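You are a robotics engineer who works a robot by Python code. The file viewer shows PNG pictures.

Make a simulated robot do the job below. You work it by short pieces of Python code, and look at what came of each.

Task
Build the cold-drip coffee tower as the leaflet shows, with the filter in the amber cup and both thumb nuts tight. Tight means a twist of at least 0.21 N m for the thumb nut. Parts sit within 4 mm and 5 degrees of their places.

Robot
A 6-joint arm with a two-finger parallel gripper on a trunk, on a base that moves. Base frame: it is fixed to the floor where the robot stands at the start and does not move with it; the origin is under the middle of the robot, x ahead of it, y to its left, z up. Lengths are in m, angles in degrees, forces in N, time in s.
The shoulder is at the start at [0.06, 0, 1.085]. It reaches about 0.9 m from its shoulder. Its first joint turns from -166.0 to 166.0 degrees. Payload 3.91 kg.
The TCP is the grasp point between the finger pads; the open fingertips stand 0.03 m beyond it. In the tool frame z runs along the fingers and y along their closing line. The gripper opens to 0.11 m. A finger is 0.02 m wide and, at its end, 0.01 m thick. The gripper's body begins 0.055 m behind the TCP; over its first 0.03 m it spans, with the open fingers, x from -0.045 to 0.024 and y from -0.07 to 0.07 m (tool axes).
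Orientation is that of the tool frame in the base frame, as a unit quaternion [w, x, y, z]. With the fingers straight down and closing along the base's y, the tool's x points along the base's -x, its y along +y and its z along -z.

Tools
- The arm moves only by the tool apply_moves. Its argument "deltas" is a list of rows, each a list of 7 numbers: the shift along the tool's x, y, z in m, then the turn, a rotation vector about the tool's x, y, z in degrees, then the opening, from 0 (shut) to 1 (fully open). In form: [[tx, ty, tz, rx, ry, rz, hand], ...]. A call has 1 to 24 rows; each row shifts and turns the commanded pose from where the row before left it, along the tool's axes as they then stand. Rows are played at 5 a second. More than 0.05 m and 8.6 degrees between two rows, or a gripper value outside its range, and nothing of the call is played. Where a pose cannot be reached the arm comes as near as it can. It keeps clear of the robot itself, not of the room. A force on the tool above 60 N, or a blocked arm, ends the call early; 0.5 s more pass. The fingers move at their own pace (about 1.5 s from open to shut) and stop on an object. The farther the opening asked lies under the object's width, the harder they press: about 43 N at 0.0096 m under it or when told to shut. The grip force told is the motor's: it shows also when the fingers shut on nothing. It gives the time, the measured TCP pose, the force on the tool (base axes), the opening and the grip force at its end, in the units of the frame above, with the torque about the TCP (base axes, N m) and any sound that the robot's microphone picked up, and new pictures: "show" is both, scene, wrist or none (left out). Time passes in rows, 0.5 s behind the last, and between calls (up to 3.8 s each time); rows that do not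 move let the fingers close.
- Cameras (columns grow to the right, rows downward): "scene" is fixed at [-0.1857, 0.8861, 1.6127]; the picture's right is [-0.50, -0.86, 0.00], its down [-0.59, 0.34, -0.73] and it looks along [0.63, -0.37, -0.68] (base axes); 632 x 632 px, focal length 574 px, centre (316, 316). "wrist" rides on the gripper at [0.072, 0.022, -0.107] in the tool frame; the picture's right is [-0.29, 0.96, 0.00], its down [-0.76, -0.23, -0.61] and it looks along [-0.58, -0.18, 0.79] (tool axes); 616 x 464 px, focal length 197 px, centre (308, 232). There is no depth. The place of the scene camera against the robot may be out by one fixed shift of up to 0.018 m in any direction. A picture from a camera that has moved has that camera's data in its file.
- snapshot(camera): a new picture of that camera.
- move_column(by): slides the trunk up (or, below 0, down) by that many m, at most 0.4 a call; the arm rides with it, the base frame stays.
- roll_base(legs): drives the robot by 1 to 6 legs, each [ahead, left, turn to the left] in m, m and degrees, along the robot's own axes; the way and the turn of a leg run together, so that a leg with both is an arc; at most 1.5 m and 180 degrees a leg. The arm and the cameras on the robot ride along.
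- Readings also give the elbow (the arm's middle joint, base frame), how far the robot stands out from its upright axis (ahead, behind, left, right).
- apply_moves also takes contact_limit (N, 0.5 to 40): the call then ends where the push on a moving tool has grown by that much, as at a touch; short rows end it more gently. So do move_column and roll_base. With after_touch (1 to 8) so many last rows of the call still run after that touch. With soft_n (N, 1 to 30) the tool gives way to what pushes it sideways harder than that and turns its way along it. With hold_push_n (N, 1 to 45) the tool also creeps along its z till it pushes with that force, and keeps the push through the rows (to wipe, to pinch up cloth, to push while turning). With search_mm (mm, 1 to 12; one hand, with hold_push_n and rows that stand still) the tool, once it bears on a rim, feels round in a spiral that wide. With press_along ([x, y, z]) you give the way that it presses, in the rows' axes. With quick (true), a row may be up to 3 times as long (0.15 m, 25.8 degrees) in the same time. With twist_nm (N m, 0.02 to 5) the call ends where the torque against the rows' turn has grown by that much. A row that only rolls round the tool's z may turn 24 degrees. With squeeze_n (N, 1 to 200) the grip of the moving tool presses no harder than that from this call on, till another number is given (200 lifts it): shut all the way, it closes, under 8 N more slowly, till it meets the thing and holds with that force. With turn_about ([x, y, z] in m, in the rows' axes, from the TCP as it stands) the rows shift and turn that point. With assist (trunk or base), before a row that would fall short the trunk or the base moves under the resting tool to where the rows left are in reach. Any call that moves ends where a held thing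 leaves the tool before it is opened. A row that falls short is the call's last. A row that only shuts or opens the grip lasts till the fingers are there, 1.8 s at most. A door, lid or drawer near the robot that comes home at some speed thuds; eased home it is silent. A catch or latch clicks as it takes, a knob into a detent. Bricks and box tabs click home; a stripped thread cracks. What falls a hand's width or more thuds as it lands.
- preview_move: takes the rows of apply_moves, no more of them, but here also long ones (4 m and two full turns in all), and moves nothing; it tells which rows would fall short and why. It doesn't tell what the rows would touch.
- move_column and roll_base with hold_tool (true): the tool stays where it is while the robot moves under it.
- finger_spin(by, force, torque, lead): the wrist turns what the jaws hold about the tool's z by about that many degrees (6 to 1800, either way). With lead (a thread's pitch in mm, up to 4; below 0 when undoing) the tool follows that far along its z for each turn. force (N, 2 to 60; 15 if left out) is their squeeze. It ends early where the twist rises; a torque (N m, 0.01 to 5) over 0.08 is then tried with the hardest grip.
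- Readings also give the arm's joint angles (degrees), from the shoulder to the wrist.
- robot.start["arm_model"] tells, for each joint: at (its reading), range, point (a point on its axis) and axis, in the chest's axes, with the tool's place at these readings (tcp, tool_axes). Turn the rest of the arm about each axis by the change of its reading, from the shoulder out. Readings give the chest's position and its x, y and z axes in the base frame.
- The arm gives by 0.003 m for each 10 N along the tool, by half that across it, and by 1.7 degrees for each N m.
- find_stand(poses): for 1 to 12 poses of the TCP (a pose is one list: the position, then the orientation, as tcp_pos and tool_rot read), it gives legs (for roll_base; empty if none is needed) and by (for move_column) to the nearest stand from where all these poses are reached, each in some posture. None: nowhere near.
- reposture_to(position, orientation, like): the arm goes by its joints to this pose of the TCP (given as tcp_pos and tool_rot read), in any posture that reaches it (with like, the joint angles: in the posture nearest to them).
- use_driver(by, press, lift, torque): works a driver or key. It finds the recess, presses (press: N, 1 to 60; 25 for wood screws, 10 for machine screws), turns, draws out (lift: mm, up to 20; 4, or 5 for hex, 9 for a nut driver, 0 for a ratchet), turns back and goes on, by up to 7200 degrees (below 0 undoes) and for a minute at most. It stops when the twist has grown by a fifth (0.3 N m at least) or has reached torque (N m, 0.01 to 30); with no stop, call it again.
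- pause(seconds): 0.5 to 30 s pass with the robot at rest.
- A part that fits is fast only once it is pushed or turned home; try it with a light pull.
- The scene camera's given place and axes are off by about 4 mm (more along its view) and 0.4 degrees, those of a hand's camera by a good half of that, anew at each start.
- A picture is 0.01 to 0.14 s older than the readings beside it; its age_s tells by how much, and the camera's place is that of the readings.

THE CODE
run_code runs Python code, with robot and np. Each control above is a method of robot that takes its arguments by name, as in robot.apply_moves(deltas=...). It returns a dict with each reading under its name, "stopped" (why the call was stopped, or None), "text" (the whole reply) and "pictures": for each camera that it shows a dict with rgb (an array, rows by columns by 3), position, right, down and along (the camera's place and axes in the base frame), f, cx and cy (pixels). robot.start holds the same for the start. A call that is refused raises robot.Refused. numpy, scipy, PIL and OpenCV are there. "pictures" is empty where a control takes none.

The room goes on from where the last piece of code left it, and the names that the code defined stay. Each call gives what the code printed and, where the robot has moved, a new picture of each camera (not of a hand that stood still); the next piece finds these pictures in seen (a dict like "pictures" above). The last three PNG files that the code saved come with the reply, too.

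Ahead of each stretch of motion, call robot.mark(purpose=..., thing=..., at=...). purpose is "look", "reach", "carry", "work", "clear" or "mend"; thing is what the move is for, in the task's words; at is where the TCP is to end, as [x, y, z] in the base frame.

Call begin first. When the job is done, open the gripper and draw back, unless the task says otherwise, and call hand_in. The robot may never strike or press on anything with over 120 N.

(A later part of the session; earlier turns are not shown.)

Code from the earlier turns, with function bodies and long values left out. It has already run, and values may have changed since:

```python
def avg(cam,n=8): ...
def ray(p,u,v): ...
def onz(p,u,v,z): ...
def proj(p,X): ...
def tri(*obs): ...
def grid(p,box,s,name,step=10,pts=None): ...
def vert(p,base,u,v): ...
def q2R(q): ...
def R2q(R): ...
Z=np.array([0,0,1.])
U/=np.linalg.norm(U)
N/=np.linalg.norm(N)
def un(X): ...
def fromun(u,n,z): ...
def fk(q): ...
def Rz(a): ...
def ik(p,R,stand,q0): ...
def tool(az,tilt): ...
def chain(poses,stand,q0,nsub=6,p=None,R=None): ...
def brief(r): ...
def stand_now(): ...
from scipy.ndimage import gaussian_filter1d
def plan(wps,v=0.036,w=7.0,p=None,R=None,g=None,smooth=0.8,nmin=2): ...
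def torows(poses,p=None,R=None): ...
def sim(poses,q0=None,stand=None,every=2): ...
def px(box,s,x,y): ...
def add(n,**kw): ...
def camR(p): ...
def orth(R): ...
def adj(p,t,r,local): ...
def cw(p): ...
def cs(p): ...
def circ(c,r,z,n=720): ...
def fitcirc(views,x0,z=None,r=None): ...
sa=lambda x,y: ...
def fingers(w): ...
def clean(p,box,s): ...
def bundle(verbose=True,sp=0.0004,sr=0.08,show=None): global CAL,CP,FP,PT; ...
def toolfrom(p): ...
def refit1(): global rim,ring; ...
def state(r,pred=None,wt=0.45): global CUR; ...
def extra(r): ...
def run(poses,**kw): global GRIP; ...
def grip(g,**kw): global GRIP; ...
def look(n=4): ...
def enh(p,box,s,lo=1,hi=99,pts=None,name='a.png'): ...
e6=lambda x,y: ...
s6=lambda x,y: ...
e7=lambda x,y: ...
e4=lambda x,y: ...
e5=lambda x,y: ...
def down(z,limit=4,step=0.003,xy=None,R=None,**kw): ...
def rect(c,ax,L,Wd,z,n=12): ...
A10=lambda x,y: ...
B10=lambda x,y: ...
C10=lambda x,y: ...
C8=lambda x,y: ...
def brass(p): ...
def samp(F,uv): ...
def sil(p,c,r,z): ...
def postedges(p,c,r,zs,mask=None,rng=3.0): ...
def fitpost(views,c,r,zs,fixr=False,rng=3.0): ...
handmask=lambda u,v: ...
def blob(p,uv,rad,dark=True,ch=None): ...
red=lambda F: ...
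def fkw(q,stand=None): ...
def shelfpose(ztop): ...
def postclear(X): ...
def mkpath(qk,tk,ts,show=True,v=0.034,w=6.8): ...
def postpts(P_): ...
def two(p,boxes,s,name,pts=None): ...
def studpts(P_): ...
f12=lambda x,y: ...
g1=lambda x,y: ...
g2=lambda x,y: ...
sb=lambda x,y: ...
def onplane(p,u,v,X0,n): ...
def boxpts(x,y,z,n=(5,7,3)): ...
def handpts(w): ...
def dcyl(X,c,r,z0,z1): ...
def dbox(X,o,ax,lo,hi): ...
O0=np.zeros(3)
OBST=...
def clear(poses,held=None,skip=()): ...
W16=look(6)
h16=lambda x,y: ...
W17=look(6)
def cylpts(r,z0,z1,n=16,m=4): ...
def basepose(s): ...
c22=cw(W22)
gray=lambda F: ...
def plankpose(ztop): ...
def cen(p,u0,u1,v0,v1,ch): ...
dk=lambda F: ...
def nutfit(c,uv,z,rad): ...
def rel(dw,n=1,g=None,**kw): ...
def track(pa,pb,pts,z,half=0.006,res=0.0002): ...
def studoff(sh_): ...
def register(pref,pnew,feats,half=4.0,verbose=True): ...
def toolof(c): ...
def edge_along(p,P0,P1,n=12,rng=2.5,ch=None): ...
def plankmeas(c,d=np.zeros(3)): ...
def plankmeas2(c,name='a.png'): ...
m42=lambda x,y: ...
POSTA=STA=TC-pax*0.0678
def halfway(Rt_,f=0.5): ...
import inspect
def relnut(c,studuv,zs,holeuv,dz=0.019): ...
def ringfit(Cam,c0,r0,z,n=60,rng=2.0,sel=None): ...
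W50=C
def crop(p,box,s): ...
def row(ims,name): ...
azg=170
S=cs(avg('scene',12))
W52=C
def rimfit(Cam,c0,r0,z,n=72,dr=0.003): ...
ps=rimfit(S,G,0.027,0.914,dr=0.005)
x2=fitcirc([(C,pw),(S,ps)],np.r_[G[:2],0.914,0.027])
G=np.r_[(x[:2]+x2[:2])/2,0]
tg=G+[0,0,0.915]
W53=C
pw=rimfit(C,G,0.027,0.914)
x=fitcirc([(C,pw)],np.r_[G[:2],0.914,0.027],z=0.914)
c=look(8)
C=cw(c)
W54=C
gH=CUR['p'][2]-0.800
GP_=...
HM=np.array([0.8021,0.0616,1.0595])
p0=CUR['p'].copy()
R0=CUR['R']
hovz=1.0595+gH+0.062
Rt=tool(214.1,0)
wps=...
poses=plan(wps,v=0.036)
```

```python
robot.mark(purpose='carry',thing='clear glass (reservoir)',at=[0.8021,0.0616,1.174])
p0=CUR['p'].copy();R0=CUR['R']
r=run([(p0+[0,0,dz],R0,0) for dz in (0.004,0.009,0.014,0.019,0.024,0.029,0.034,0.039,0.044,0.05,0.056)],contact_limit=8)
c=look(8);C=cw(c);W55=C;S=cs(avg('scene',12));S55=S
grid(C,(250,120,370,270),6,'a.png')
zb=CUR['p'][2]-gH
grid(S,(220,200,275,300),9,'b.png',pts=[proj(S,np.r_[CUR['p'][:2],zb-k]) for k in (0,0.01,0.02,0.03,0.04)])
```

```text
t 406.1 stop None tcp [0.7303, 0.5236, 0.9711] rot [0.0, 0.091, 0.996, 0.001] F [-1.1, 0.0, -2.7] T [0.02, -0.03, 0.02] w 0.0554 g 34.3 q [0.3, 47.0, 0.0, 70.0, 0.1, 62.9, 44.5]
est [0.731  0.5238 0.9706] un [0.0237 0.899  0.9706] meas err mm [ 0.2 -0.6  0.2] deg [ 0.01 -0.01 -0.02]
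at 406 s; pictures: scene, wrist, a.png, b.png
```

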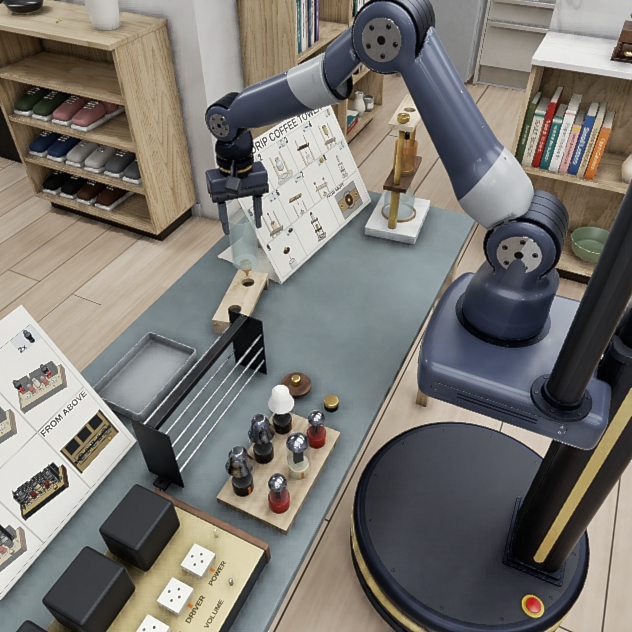

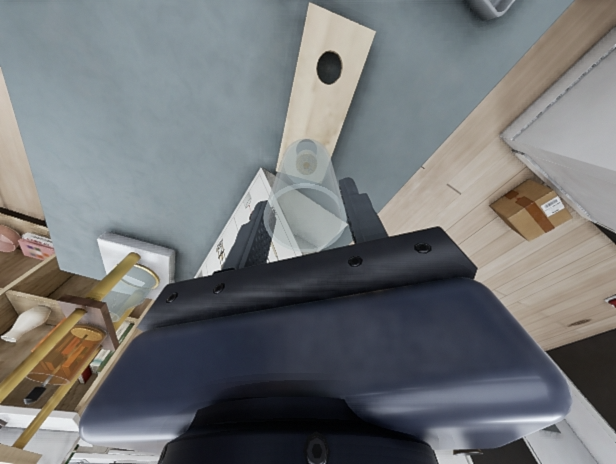

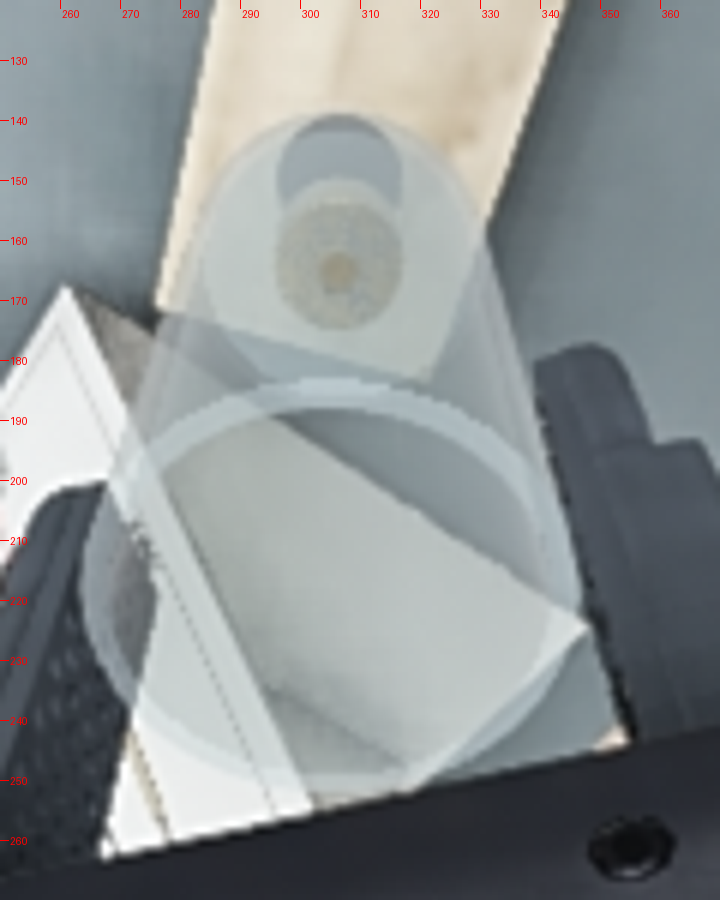

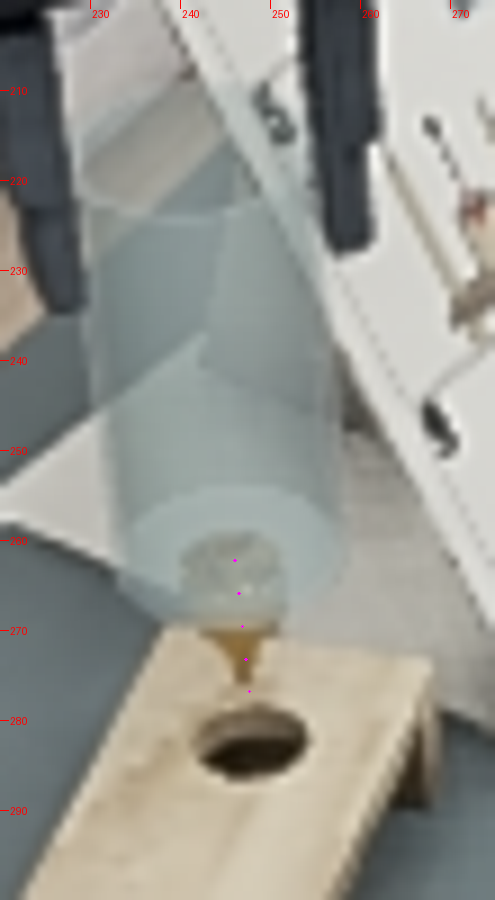

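```python
p0=CUR['p'].copy();R0=CUR['R'];P55=p0.copy();R55=R0.copy()
hovz=1.0595+gH+0.056
wps=[(fromun(0.0,0.86,1.09),tool(174,0),0),(fromun(-0.15,0.76,1.22),tool(190,0),0),(fromun(-0.34,0.70,1.258),tool(210,0),0),(np.r_[HM[:2]+0.004*U[:2],hovz+0.018],Rt,0),(np.r_[HM[:2],hovz],Rt,0)]
poses=plan(wps,v=0.034);print(len(poses));clear(poses[1:],held=(GP_,0.056),skip=('glass',))
r=run(poses)
c=look(12);C=cw(c);W56=C;S=cs(avg('scene',12));S56=S
grid(C,(250,110,370,220),7,'a.png',pts=proj(C,circ(HM,0.0133,1.0595,40)))
zb=CUR['p'][2]-gH
grid(S,(385,50,440,135),10,'b.png',pts=[proj(S,np.r_[CUR['p'][:2],zb-k]) for k in (0,0.01,0.02,0.03,0.04,0.056)])
```

```text
21
{'postA': (0.026, 15), 'postB': (0.052, 19), 'leaflet': (0.045, 0), 'filter': (0.07, 19), 'plank': (0.017, 19), 'nutB': (0.041, 19), 'rack': (0.048, 0)}
t 411.3 stop None tcp [0.8037, 0.061, 1.2302] rot [-0.001, -0.297, 0.955, 0.002] F [0.3, 0.7, -1.3] T [0.0, 0.02, -0.02] w 0.0554 g 33.5 q [51.9, 38.4, 0.0, 38.5, 0.1, 103.2, -51.9]
est [0.8031 0.0617 1.2301] un [-0.3994  0.6994  1.2301] meas err mm [1.8 0.2 0.2] deg [0.07 0.09 0.27]
at 411 s; pictures: scene, wrist, a.png, b.png
```

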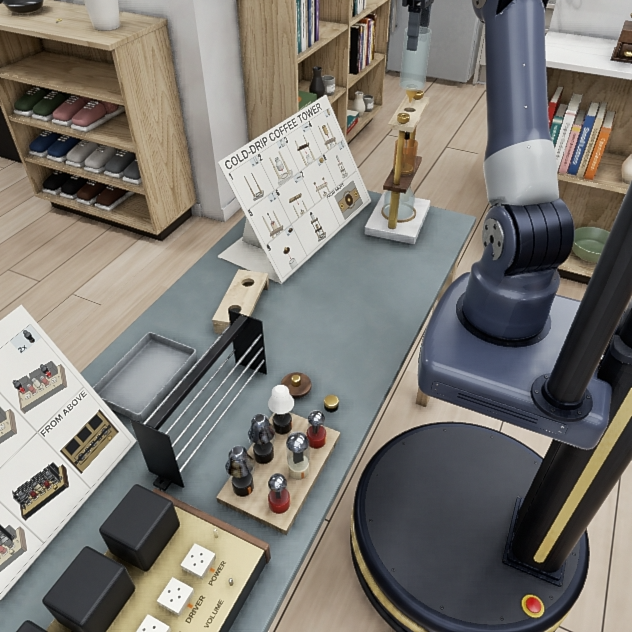

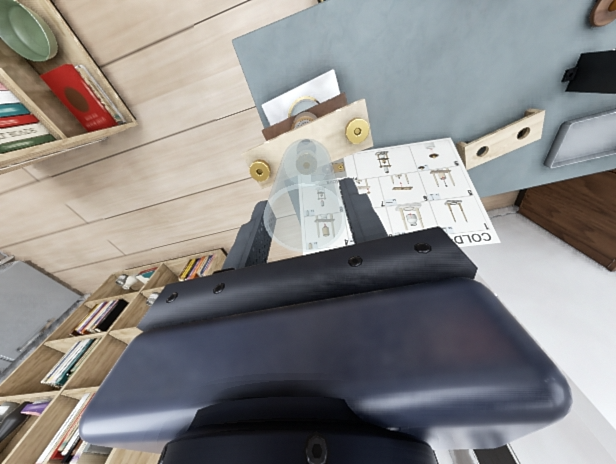

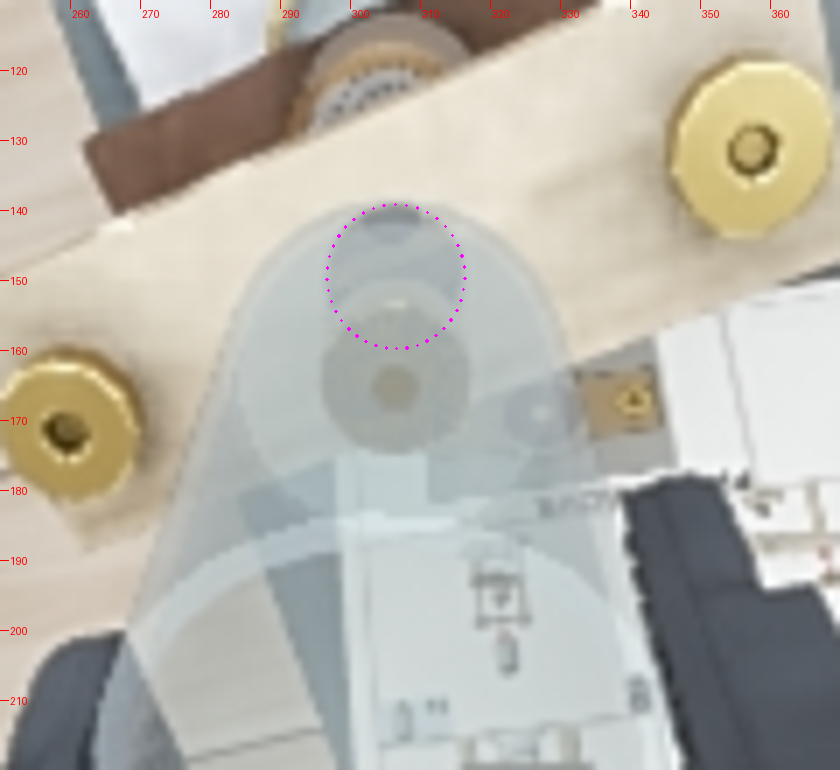

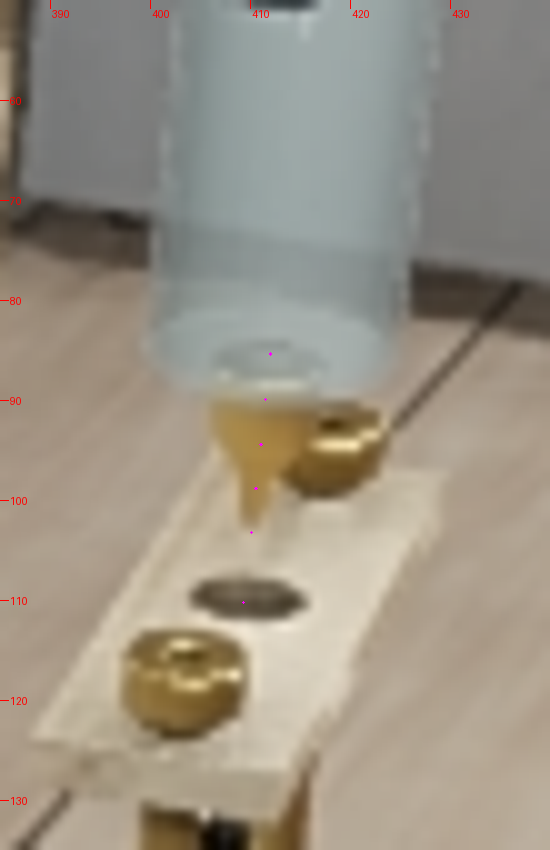

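```python
hx,hp=ringfit(C,HM,0.0133,1.0595,sel=lambda a:abs((a-214+180)%360-180)<85,rng=1.5)
xa,_=nutfit(C,(357.3,131.5),1.0755,15);xb,_=nutfit(C,(259.5,171.5),1.0755,15)
mid=(xa[:2]+xb[:2])/2;print('mid of nuts',un(np.r_[mid,0]),'hand',un(CUR['p']))
# reference: rack hole against the hand when the glass had just left it
hr,_=ringfit(W55,P55,0.0133,0.800,sel=lambda a:abs((a-170+180)%360-180)<85,rng=1.5)
print('rack hole in tool',R55.T@(hr[:3]-P55)*1000,' plank hole in tool',CUR['R'].T@(hx[:3]-CUR['p'])*1000)
print('tilt now',np.degrees(CUR['R'][:2,2]).round(2),'then',np.degrees(R55[:2,2]).round(2))
```

```text
circle [0.8022 0.0616 1.0595 0.0134] un [-0.399   0.6987  1.0595] rms 0.19
nut [0.7589 0.1127 0.0133] flat az 17.3 mad 0.19 hole [0.7592 0.1125 1.0755]
nut [0.8449 0.008  0.014 ] flat az 7.3 mad 0.31 hole [0.8444 0.0078 1.0755]
mid of nuts [-0.3998  0.6977  0.    ] hand [-0.3994  0.6994  1.2301]
circle [0.731  0.5241 0.8    0.0144] un [0.0239 0.8992 0.8   ] rms 0.12
rack hole in tool [ -0.095    0.0269 170.5973]  plank hole in tool [  0.6636   0.0292 170.5875]
tilt now [-0.09  0.07] then [-0.02  0.1 ]
at 411 s; pictures: none, as the robot has not moved
```

```python
p0=CUR['p'].copy();R0=CUR['R']
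xy=p0+R0@np.array([0.00075,0,0])
r=down(1.0595+gH-0.004,limit=5,step=0.004,xy=xy)
c=look(12);C=cw(c);W57=C;S=cs(avg('scene',12));S57=S
grid(C,(230,110,390,270),5,'a.png',pts=proj(C,circ(HM,0.0133,1.0595,40)))
grid(S,(380,40,445,160),7,'b.png')
print('expected seat',1.0595+gH)
```

```text
t 415.0 stop stopped in row 16: the force on the tool changed by as much as was asked; the commanded pose now lies on the row's line, as far along as the tool got tcp [0.8032, 0.0615, 1.1772] rot [-0.001, -0.297, 0.955, 0.002] F [-0.4, 0.6, -0.4] T [-0.02, -0.01, -0.01] w 0.0554 g 33.8 q [52.0, 37.7, 0.0, 48.6, 0.1, 93.7, -52.0]
  > stopped in row 16: the force on the tool changed by as much as was asked; the commanded pose now lies on the row's line, as far along as the tool got
est [0.8028 0.0618 1.1772] un [-0.3991  0.6993  1.1772] meas err mm [0.4 0.5 7.2] deg [0.03 0.04 0.18]
expected seat 1.1739769215360025
at 415 s; pictures: scene, wrist, a.png, b.png
```

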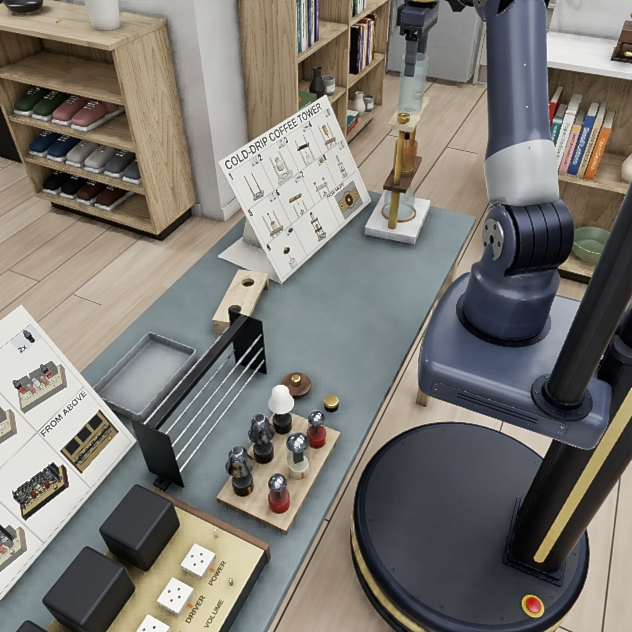

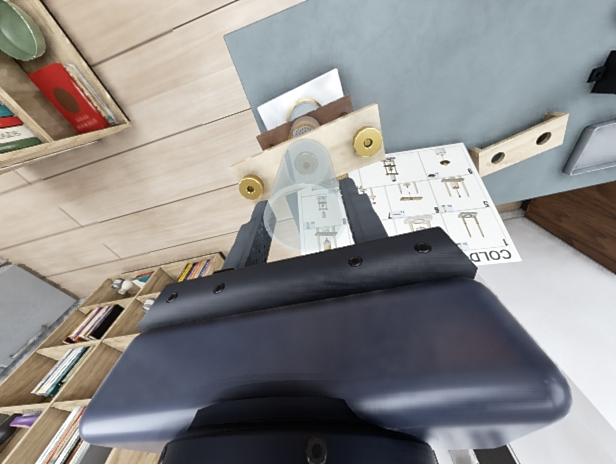

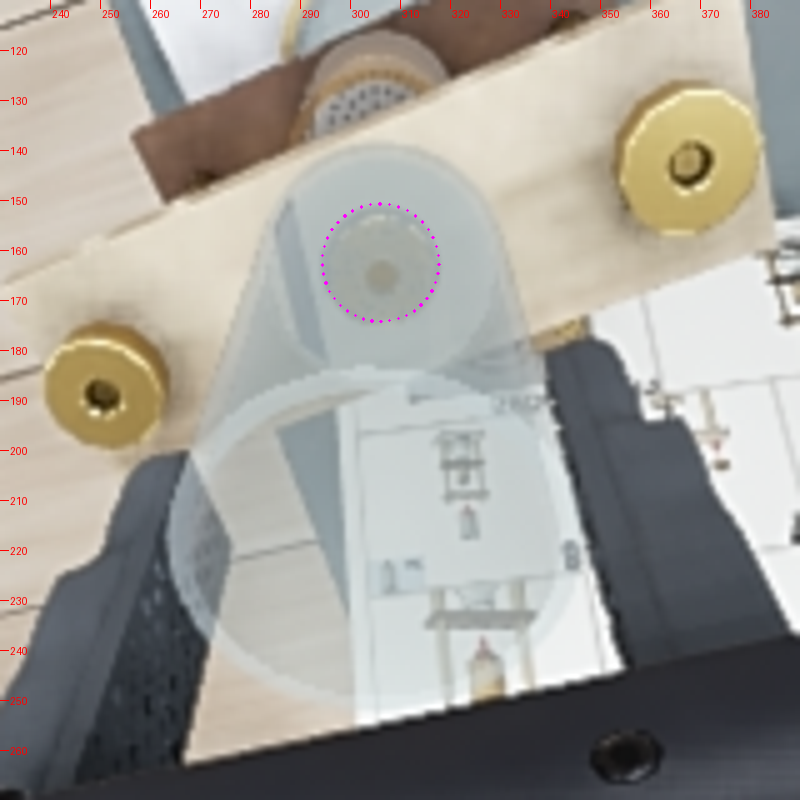

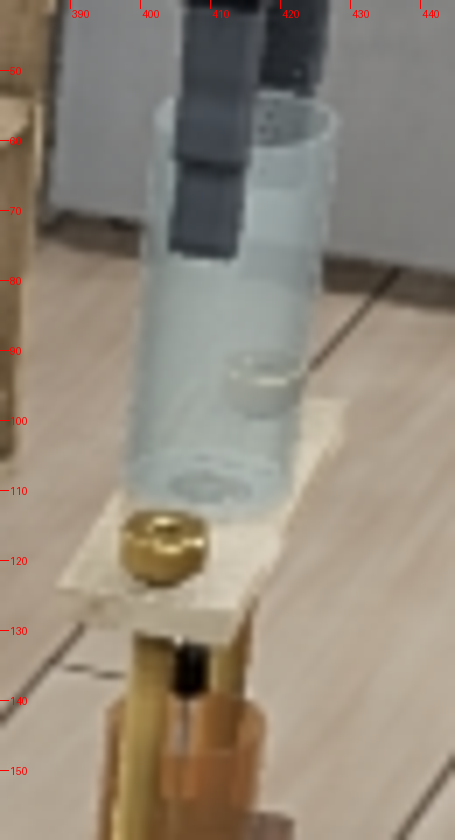

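```python
r=robot.pause(seconds=1.0);print(r['force'],r.get('mean force'))
pts=np.r_[proj(S,circ(HM,0.028,1.0595,60))]
grid(S,(390,95,430,125),22,'b.png',step=2,pts=pts)
hx,hp=ringfit(C,HM,0.0133,1.0595,rng=1.2)
xa,_=nutfit(C,(368,142.3),1.0755,15);xb,_=nutfit(C,(250.3,188.7),1.0755,15);print(np.linalg.norm(xa[:2]-xb[:2]))
# rack's top, by the second rack hole in two wrist views
for W in (W52,W53,W55):
    pass
a,_=blob(W54,(334.5,64.5),17);b,_=blob(W55,(329.5,67.5),14)
x=fitcirc([(W54,a),(W55,b)],np.r_[onz(W54,334.5,64.5,0.8)[:2],0.8,0.0144])
```

```text
[0.1, -0.4, -0.7] [-0.03, -0.19, -1.07]
circle [0.8027 0.0619 1.0595 0.0136] un [-0.399   0.6993  1.0595] rms 0.25
nut [0.759  0.1128 0.0134] flat az 18.3 mad 0.18 hole [0.7586 0.1127 1.0755]
nut [0.8443 0.0087 0.013 ] flat az 0.4 mad 0.29 hole [0.8447 0.0079 1.0755]
0.13454844220545412
circle [0.6659 0.584  0.8152 0.0131] un [0.11   0.8789 0.8152] rms 0.19
at 416 s; pictures: scene, wrist, b.png
```

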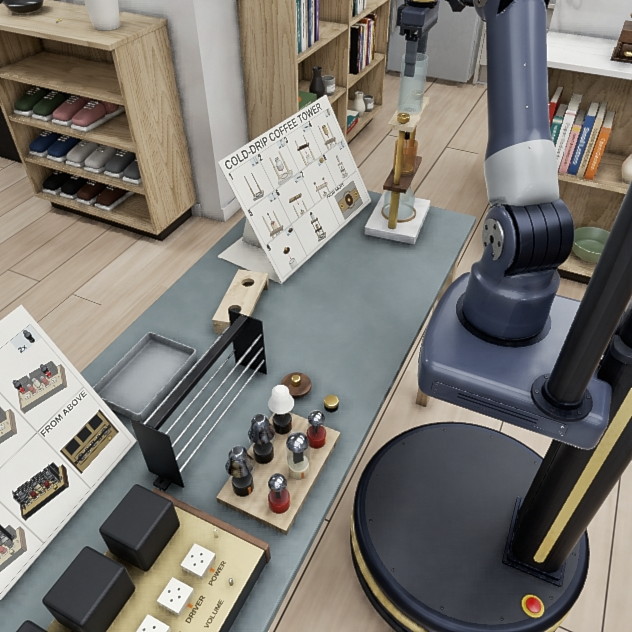

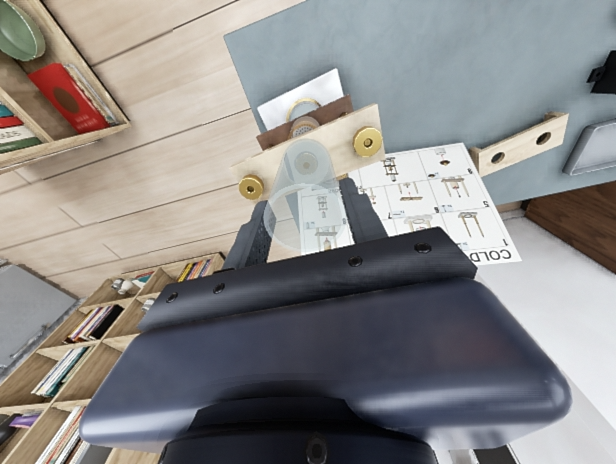

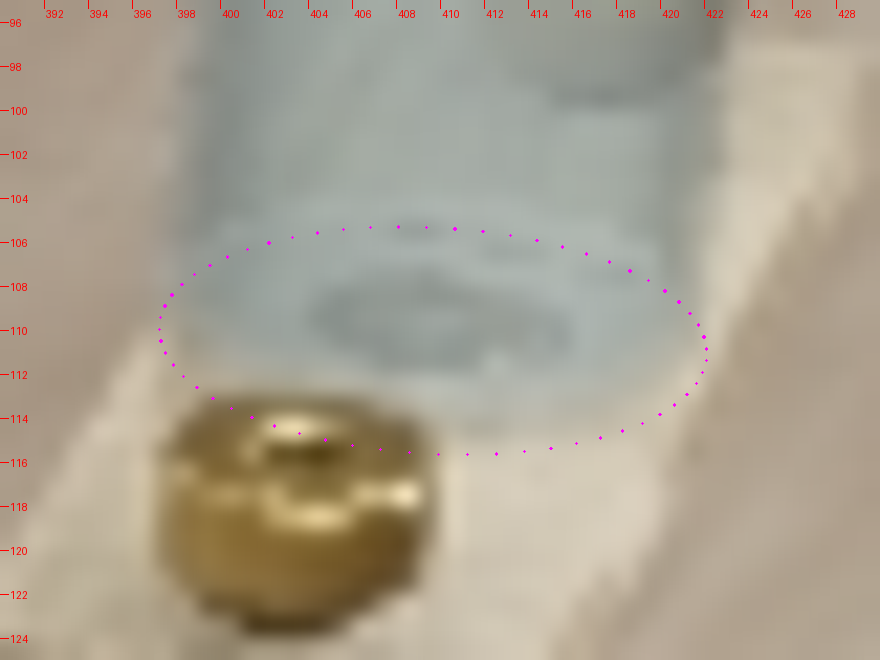

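```python
r=robot.apply_moves(deltas=[[0,0,0.001,0,0,0,0],[0,0,0.001,0,0,0,0],[0,0,0,0,0,0,0],[0,0,0,0,0,0,0]]);state(r,(CUR['p']-[0,0,0.002],CUR['R']));brief(r);extra(r);print(CUR['p'])
S=cs(avg('scene',12));S58=S
grid(S,(390,95,430,125),22,'b.png',step=2,pts=proj(S,circ(HM,0.028,1.0595,60)))
grid(S,(255,360,350,430),9,'a.png')
```

```text
t 416.9 stop None tcp [0.8015, 0.0611, 1.1785] rot [-0.001, -0.296, 0.955, 0.001] F [-1.3, -0.8, 1.5] T [-0.04, 0.06, -0.02] w 0.0554 g 33.4 q [52.0, 37.6, 0.0, 48.7, 0.0, 93.7, -51.9]
  > mean force: [-1.04, -0.05, 1.39]
[0.8023 0.0617 1.1766]
at 417 s; pictures: scene, wrist, b.png, a.png
```

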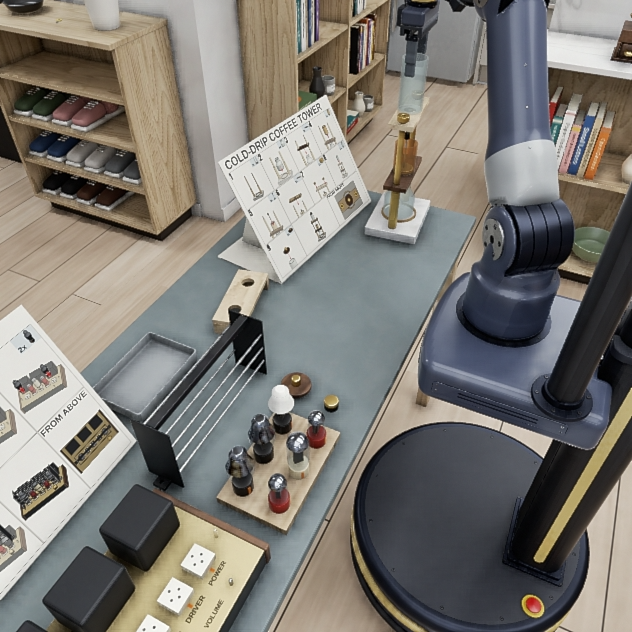

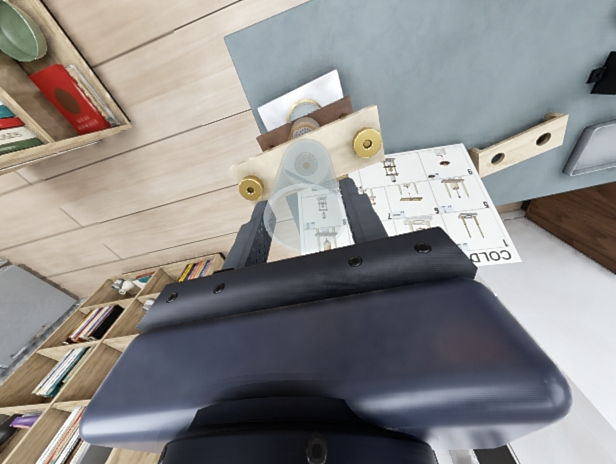

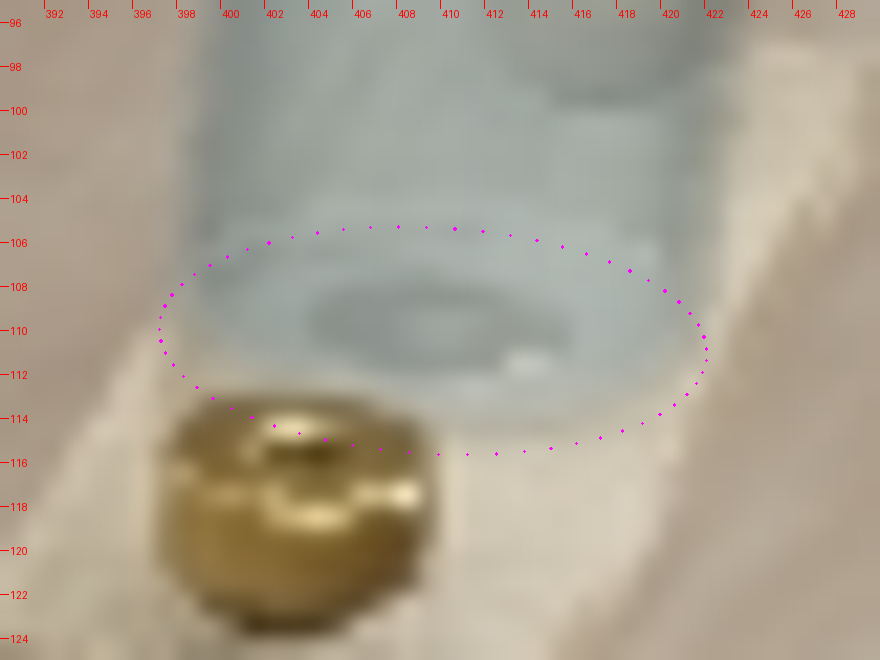

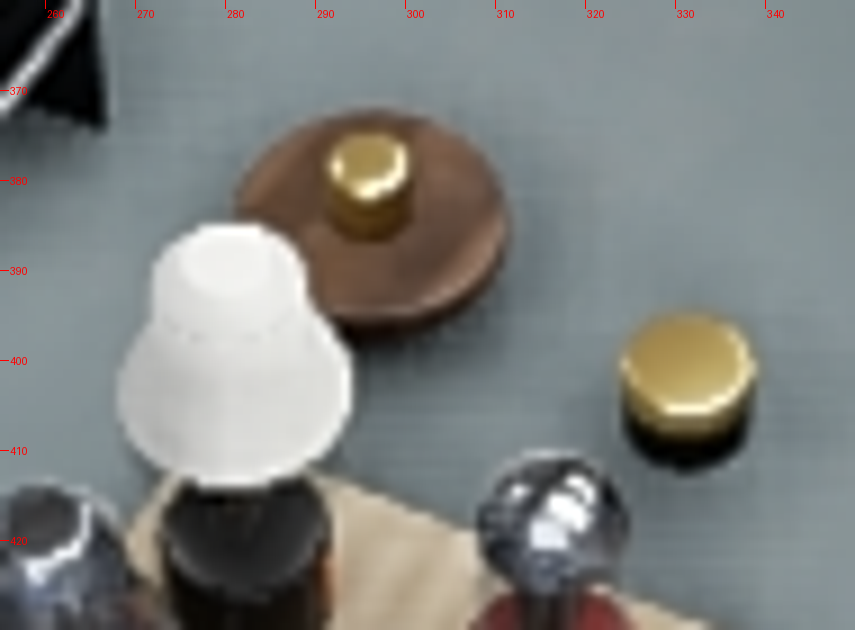

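```python
L0=np.array([0.4455,0.562,0.78])
ims=[];names=[]
for k in ['c27','c28','W16','W17','W20','c22','W50','c45','W52','c31']:
    p=globals()[k];p=cw(p) if k in('W16','W17','W20') else p
    uv=proj(p,L0);dep=(L0-p['position'])@p['along']
    print(k,uv.round(0),round(dep,3))
    if dep>0 and 0<uv[0]<616 and 0<uv[1]<464:
        h=int(max(18,197*0.055/dep));box=(int(uv[0]-h),int(uv[1]-h),int(uv[0]+h),int(uv[1]+h));ims.append(crop(p,box,300/(2*h)));names.append((k,box))
print(names);row(ims[:4],'a.png')
if len(ims)>4: row(ims[4:],'b.png')
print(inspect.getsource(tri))
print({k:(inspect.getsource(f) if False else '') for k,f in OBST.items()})
```

```text
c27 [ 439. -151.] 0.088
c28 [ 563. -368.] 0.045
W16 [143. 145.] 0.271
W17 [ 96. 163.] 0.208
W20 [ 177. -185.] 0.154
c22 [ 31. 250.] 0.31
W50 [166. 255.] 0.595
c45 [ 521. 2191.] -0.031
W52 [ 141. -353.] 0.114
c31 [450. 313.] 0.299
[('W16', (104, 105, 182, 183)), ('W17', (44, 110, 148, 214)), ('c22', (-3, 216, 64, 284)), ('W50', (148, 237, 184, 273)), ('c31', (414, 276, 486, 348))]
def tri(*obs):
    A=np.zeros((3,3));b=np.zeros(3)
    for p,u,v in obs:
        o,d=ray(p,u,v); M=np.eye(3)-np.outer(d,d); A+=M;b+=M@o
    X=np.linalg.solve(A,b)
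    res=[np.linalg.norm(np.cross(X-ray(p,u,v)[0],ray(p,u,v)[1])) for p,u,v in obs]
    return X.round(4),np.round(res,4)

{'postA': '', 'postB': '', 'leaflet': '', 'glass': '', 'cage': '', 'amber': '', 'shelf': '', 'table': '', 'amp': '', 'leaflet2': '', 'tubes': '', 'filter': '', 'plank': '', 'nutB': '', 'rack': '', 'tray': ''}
at 417 s; pictures: a.png, b.png
```

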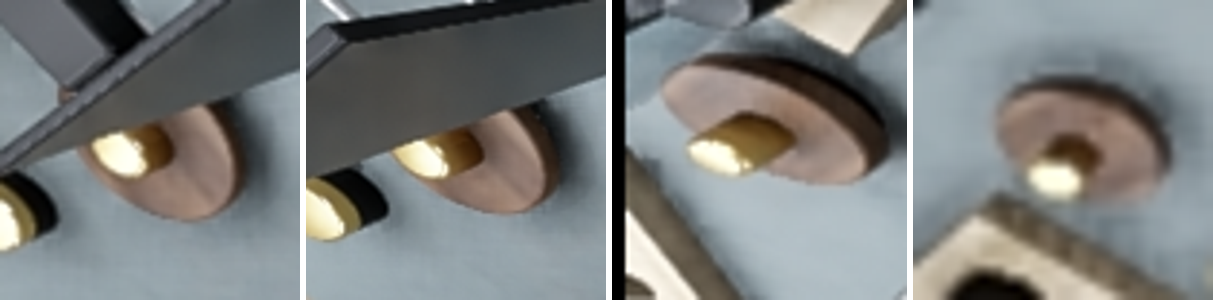

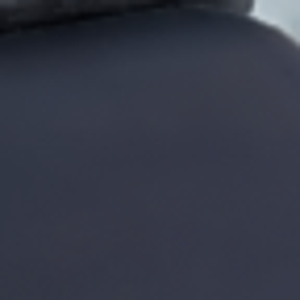

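```python
K,res=tri((S,296.0,378.3),(cw(W16),135.2,144.3),(cw(W17),83.9,164.1),(c22,20.8,251.6),(W50,165.0,258.1));print('knob top',K,un(K),res)
print('knob base',vert(S,K,296.2,382.7))
# disc's top edge
ps=[(255+x/9,360+y/9) for x,y in [(236,205),(270,143),(320,116),(372,108),(430,120),(485,165),(509,225),(490,272),(440,308),(380,320),(330,316)]]
pc=[(-3+(x-612)/4.41,216+y/4.41) for x,y in [(663,90),(680,67),(720,63),(780,78),(840,115),(868,155),(850,180),(800,177),(690,130)]]
x=fitcirc([(S,ps),(c22,pc)],np.r_[K[:2],0.775,0.029]);LD=x
kr=np.linalg.norm(onz(S,255+329/9,378.3,K[2])-onz(S,255+410/9,378.3,K[2]))/2;print('knob r',kr)
# white tube and others
for nm,uv in (('white',(280.3,389.5)),('red ball',(316.3,417)),('black2',(259.5,418))):
    for z in (0.84,0.86,0.88): print(nm,z,un(onz(S,*uv,z)))
print('amp knob',un(onz(S,331.3,400.5,0.778)))
for az in range(90,300,15):
    print(az,end=' ');clear([(np.r_[K[:2],z],tool(az,0),0.035) for z in (0.90,0.85,0.807)],skip=('table',))
grid(c22,(0,170,130,330),6,'a.png');grid(W50,(80,210,210,340),7,'b.png')
```

```text
knob top [0.4417 0.5633 0.7892] [0.2186 0.6816 0.7892] [0.0015 0.0008 0.0002 0.002  0.0012]
knob base [0.4422 0.5642 0.7782]
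circle [0.4411 0.5643 0.7747 0.0289] un [0.2198 0.6817 0.7747] rms 0.81
knob r 0.00842163416685263
white 0.84 [0.2906 0.675  0.84  ]
white 0.86 [0.3049 0.6664 0.86  ]
white 0.88 [0.3192 0.6577 0.88  ]
red ball 0.84 [0.317  0.5939 0.84  ]
red ball 0.86 [0.3306 0.5873 0.86  ]
red ball 0.88 [0.3442 0.5807 0.88  ]
black2 0.84 [0.3587 0.6775 0.84  ]
black2 0.86 [0.3712 0.6688 0.86  ]
black2 0.88 [0.3837 0.66   0.88  ]
amp knob [0.2295 0.6054 0.778 ]
90 {'cage': (0.0, 1), 'tubes': (0.002, 2)}
105 {'cage': (0.0, 1), 'tubes': (0.013, 2)}
120 {'cage': (0.0, 1), 'tubes': (0.025, 2)}
135 {'cage': (0.0, 1), 'tubes': (0.025, 2)}
150 {'cage': (0.0, 1), 'tubes': (0.021, 2)}
165 {'cage': (0.0, 1), 'tubes': (0.014, 2)}
180 {'cage': (0.0, 1), 'tubes': (0.005, 2)}
195 {'cage': (0.0, 1), 'tubes': (0.0, 2)}
210 {'cage': (0.008, 1), 'tubes': (0.0, 2)}
225 {'cage': (0.007, 2), 'tubes': (0.0, 2)}
240 {'cage': (0.0, 1), 'tubes': (0.0, 2)}
255 {'cage': (0.0, 1), 'tubes': (0.0, 2)}
270 {'cage': (0.0, 1), 'tubes': (0.0, 2)}
285 {'cage': (0.0, 1), 'tubes': (0.0, 2)}
at 417 s; pictures: a.png, b.png
```

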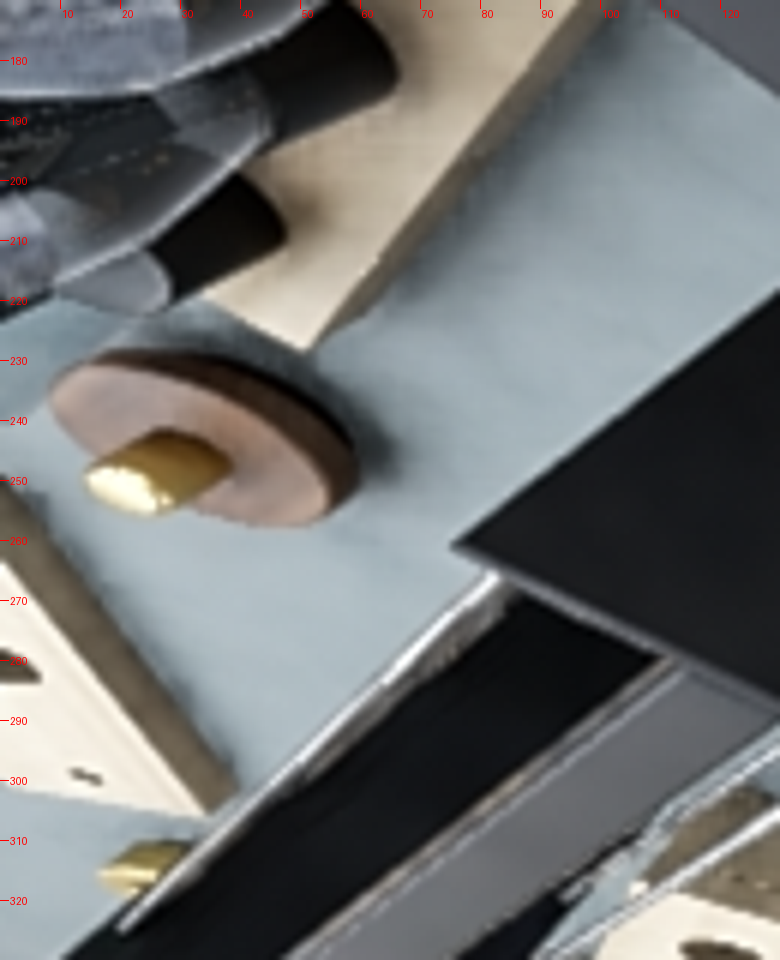

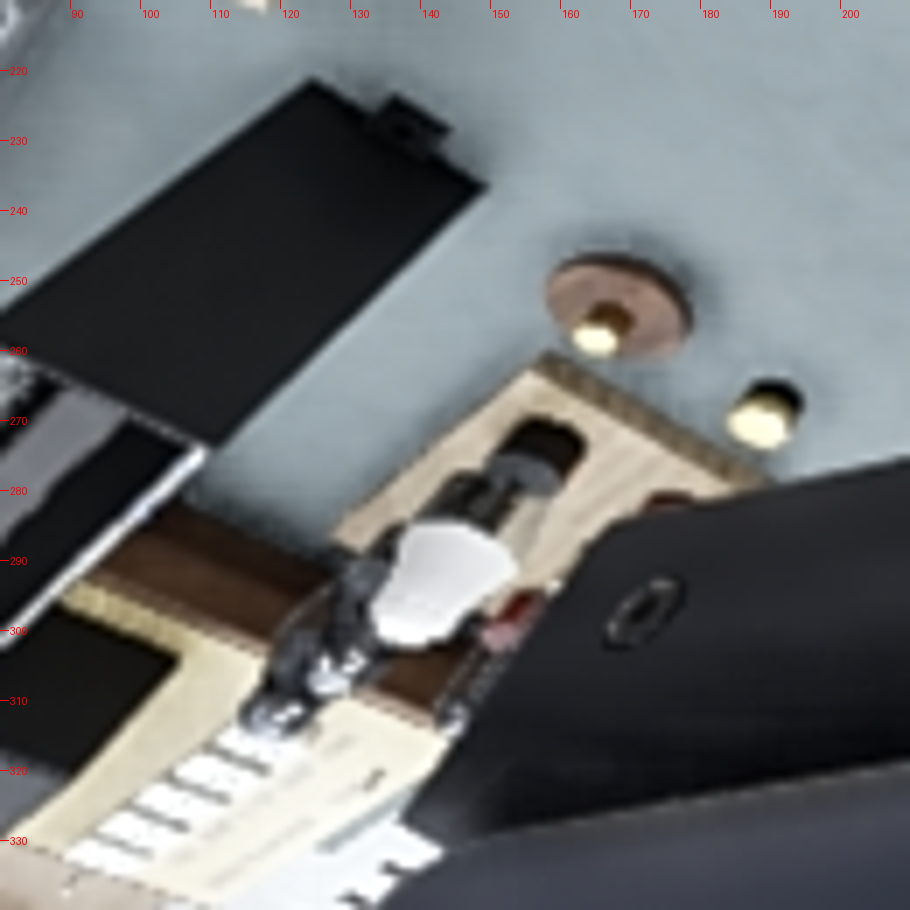

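```python
grid(S,(215,295,345,470),6,'a.png')
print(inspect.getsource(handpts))
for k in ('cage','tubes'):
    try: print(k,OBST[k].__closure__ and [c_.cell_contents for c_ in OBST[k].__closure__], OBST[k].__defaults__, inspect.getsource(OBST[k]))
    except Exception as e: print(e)
H=handpts(0.03);
for z0 in np.arange(-0.20,0.04,0.02):
    m=(H[:,2]>=z0)&(H[:,2]<z0+0.02)
    if m.any(): print(round(z0,2),H[m].min(0)[:2].round(3),H[m].max(0)[:2].round(3))
grid(cw(W16),(0,40,260,260),4,'b.png',step=20)
```

```text
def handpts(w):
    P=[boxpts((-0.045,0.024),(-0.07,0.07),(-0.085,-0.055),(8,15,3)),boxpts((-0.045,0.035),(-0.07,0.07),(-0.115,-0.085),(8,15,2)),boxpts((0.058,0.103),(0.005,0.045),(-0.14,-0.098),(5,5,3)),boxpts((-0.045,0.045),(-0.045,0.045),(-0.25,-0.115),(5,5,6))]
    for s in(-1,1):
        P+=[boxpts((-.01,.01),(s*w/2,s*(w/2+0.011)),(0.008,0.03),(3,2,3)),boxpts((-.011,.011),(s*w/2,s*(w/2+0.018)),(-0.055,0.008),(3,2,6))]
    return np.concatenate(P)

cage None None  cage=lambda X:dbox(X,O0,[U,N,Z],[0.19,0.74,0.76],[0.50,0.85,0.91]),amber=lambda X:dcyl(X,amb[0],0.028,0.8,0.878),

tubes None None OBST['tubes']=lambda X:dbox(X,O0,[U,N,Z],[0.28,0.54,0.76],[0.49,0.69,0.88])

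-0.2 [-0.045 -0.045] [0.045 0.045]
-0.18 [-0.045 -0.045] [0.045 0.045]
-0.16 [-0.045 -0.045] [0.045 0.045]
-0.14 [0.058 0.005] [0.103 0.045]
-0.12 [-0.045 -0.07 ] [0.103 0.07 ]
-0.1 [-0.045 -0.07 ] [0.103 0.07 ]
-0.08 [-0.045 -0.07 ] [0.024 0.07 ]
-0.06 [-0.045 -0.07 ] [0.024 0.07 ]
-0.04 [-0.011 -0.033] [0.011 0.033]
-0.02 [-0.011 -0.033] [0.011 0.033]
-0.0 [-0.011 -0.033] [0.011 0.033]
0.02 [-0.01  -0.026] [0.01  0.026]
at 417 s; pictures: a.png, b.png
```

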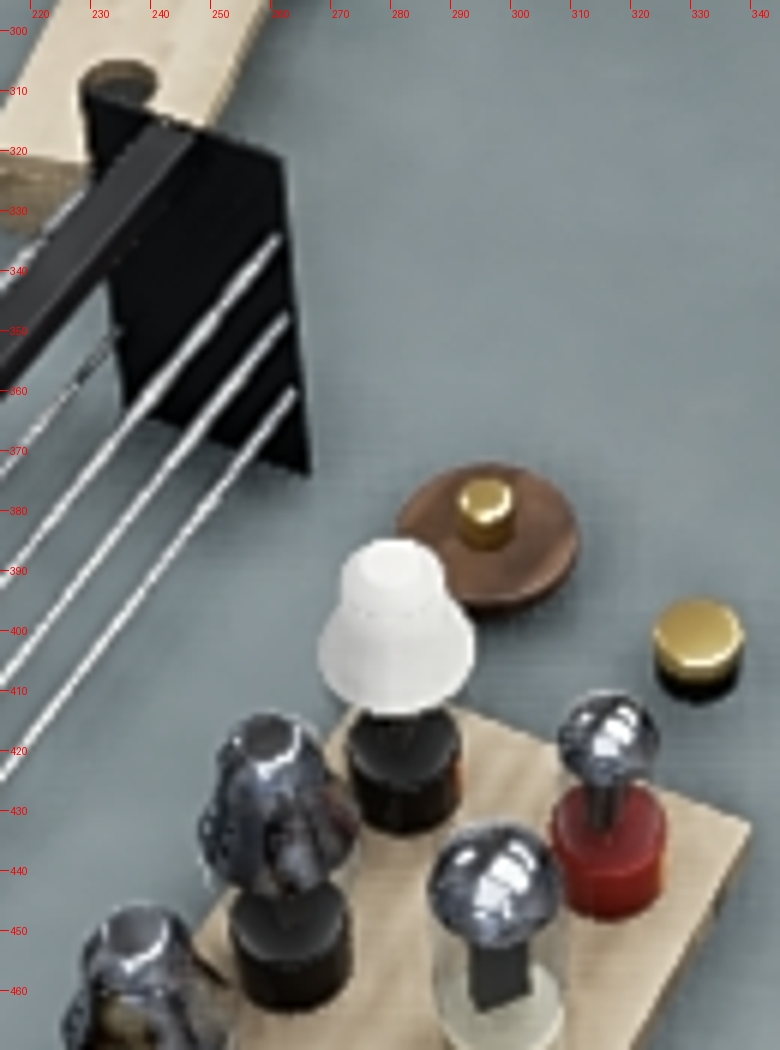

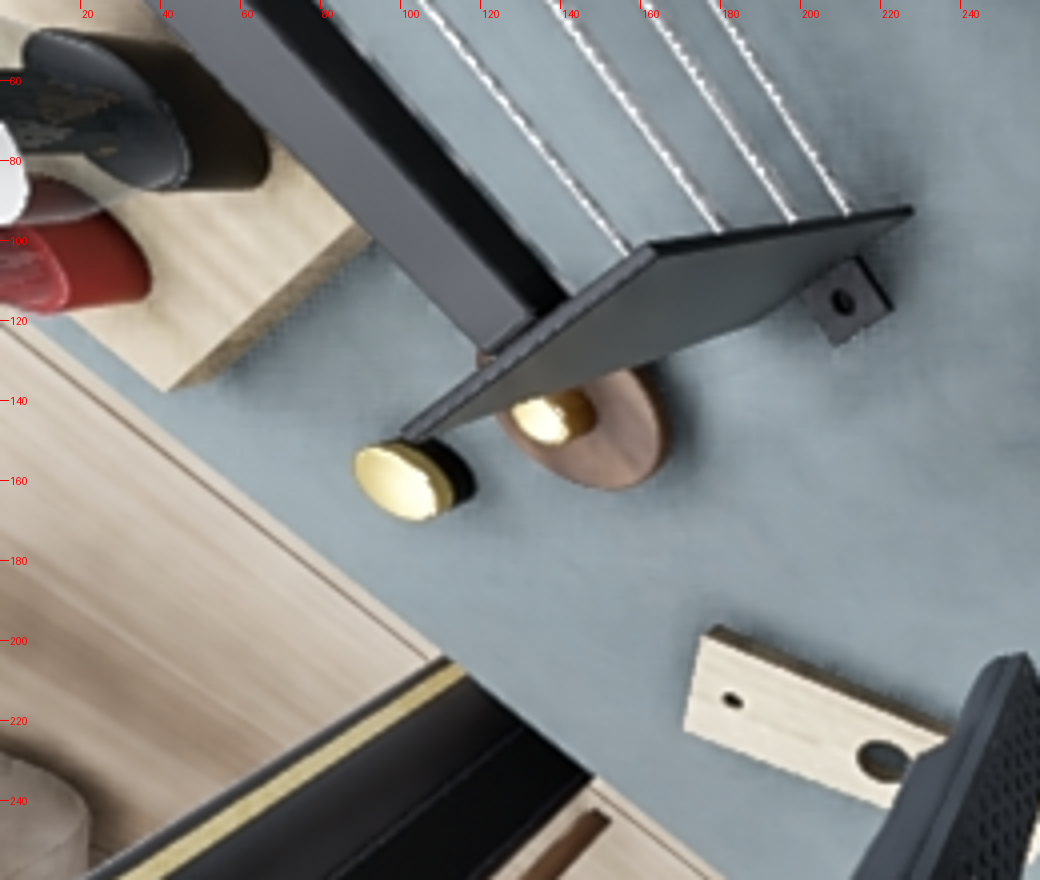

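```python
C16=cw(W16)
ct,res=tri((S,262.2,321.2),(W50,109.5,274),(C16,100.5,149));print('cage top near',un(ct),res)
cb,res=tri((S,266.7,374.3),(W50,149.5,236.5));print('cage bottom near',un(cb),res)
cf,res=tri((S,228.5,309.5),(C16,162.5,100.7));print('cage top far',un(cf),res)
wt,res=tri((S,280.3,389.5),(W50,138,298));print('white top',un(wt),res)
wb,res=tri((S,282.3,420.5),(W50,155.5,277),(C16,26,67));print('white socket top',un(wb),res)
print('white top over socket',un(vert(S,wb,280.3,389.5)))
rb=onz(S,316.3,433,wb[2]);print('red socket',un(rb),'ball',un(vert(S,rb,316.3,417)))
print('rail far end',un(onz(S,215,390,vert(S,ct,261,335)[2])),un(vert(S,ct,261,335)))
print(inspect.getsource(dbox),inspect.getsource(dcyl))
```

```text
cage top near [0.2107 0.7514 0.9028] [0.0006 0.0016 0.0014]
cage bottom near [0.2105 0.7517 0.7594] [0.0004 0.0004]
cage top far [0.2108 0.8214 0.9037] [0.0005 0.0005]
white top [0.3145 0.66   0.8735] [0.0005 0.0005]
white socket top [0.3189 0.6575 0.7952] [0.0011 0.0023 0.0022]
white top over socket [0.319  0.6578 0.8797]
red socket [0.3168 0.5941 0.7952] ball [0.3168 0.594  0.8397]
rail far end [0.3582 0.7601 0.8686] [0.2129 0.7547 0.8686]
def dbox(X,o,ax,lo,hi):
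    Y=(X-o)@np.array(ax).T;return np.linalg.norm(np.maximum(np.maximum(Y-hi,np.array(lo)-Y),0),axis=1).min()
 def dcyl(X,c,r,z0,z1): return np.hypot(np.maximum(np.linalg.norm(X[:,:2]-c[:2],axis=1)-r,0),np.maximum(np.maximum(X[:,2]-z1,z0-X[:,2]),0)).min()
at 417 s; pictures: none, as the robot has not moved
```

```python
OBST['cage']=lambda X:dbox(X,O0,[U,N,Z],[0.207,0.749,0.76],[0.50,0.83,0.906])
WT=fromun(0.318,0.658,0);RB=fromun(0.317,0.594,0);T2=fromun(0.385,0.659,0);T3=fromun(0.38,0.595,0)
OBST['tubes']=lambda X:min(dcyl(X,WT,0.024,0.76,0.862),dcyl(X,WT,0.017,0.76,0.881),dcyl(X,RB,0.017,0.76,0.858),dcyl(X,T2,0.024,0.76,0.881),dcyl(X,T3,0.022,0.76,0.89))
AK=fromun(0.2295,0.6054,0);OBST['ampknob']=lambda X:dcyl(X,AK,0.015,0.76,0.78)
OBST['glass']=lambda X:dcyl(X,HM,0.028,1.06,1.1765)
OBST['nutA']=lambda X:dcyl(X,STA,0.014,1.06,1.076)
LK=np.r_[(K[:2]+LD[:2])/2,0];print(LK,un(LK))
def densehand(w):
    return np.r_[handpts(w),boxpts((-0.045,0.024),(-0.07,0.07),(-0.085,-0.055),(24,48,2))]
for tilt in (0,-10,-15,-20):
  for az in range(205,285,10):
    R=tool(az,tilt);tip=LK+[0,0,0.782];p=tip-R[:,2]*0.027;d={}
    for dz in (0,0.02,0.04):
        X=p+[0,0,dz]+densehand(0.035)@R.T
        for k in ('cage','tubes','ampknob'): d[k]=min(d.get(k,9),OBST[k](X))
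    print(tilt,az,{k:round(float(v),3) for k,v in d.items()})
```

```text
[0.4414 0.5638 0.    ] [0.2192 0.6817 0.    ]
0 205 {'cage': 0.012, 'tubes': 0.005, 'ampknob': 0.054}
0 215 {'cage': 0.022, 'tubes': 0.006, 'ampknob': 0.051}
0 225 {'cage': 0.019, 'tubes': 0.008, 'ampknob': 0.048}
0 235 {'cage': 0.014, 'tubes': 0.007, 'ampknob': 0.043}
0 245 {'cage': 0.007, 'tubes': 0.004, 'ampknob': 0.039}
0 255 {'cage': 0.0, 'tubes': 0.002, 'ampknob': 0.035}
0 265 {'cage': 0.0, 'tubes': 0.002, 'ampknob': 0.033}
0 275 {'cage': 0.0, 'tubes': 0.006, 'ampknob': 0.032}
-10 205 {'cage': 0.027, 'tubes': 0.0, 'ampknob': 0.053}
-10 215 {'cage': 0.037, 'tubes': 0.005, 'ampknob': 0.051}
-10 225 {'cage': 0.034, 'tubes': 0.008, 'ampknob': 0.048}
-10 235 {'cage': 0.028, 'tubes': 0.009, 'ampknob': 0.043}
-10 245 {'cage': 0.021, 'tubes': 0.008, 'ampknob': 0.038}
-10 255 {'cage': 0.013, 'tubes': 0.009, 'ampknob': 0.034}
-10 265 {'cage': 0.003, 'tubes': 0.013, 'ampknob': 0.031}
-10 275 {'cage': 0.0, 'tubes': 0.022, 'ampknob': 0.03}
-15 205 {'cage': 0.034, 'tubes': 0.0, 'ampknob': 0.051}
-15 215 {'cage': 0.045, 'tubes': 0.005, 'ampknob': 0.049}
-15 225 {'cage': 0.042, 'tubes': 0.008, 'ampknob': 0.046}
-15 235 {'cage': 0.036, 'tubes': 0.01, 'ampknob': 0.041}
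-15 245 {'cage': 0.029, 'tubes': 0.011, 'ampknob': 0.036}
-15 255 {'cage': 0.021, 'tubes': 0.013, 'ampknob': 0.032}
-15 265 {'cage': 0.011, 'tubes': 0.02, 'ampknob': 0.03}
-15 275 {'cage': 0.001, 'tubes': 0.031, 'ampknob': 0.029}
-20 205 {'cage': 0.042, 'tubes': 0.0, 'ampknob': 0.05}
-20 215 {'cage': 0.053, 'tubes': 0.005, 'ampknob': 0.047}
-20 225 {'cage': 0.05, 'tubes': 0.009, 'ampknob': 0.045}
-20 235 {'cage': 0.044, 'tubes': 0.012, 'ampknob': 0.039}
-20 245 {'cage': 0.037, 'tubes': 0.014, 'ampknob': 0.034}
-20 255 {'cage': 0.029, 'tubes': 0.019, 'ampknob': 0.03}
-20 265 {'cage': 0.019, 'tubes': 0.028, 'ampknob': 0.028}
-20 275 {'cage': 0.008, 'tubes': 0.039, 'ampknob': 0.028}
at 417 s; pictures: none, as the robot has not moved
```

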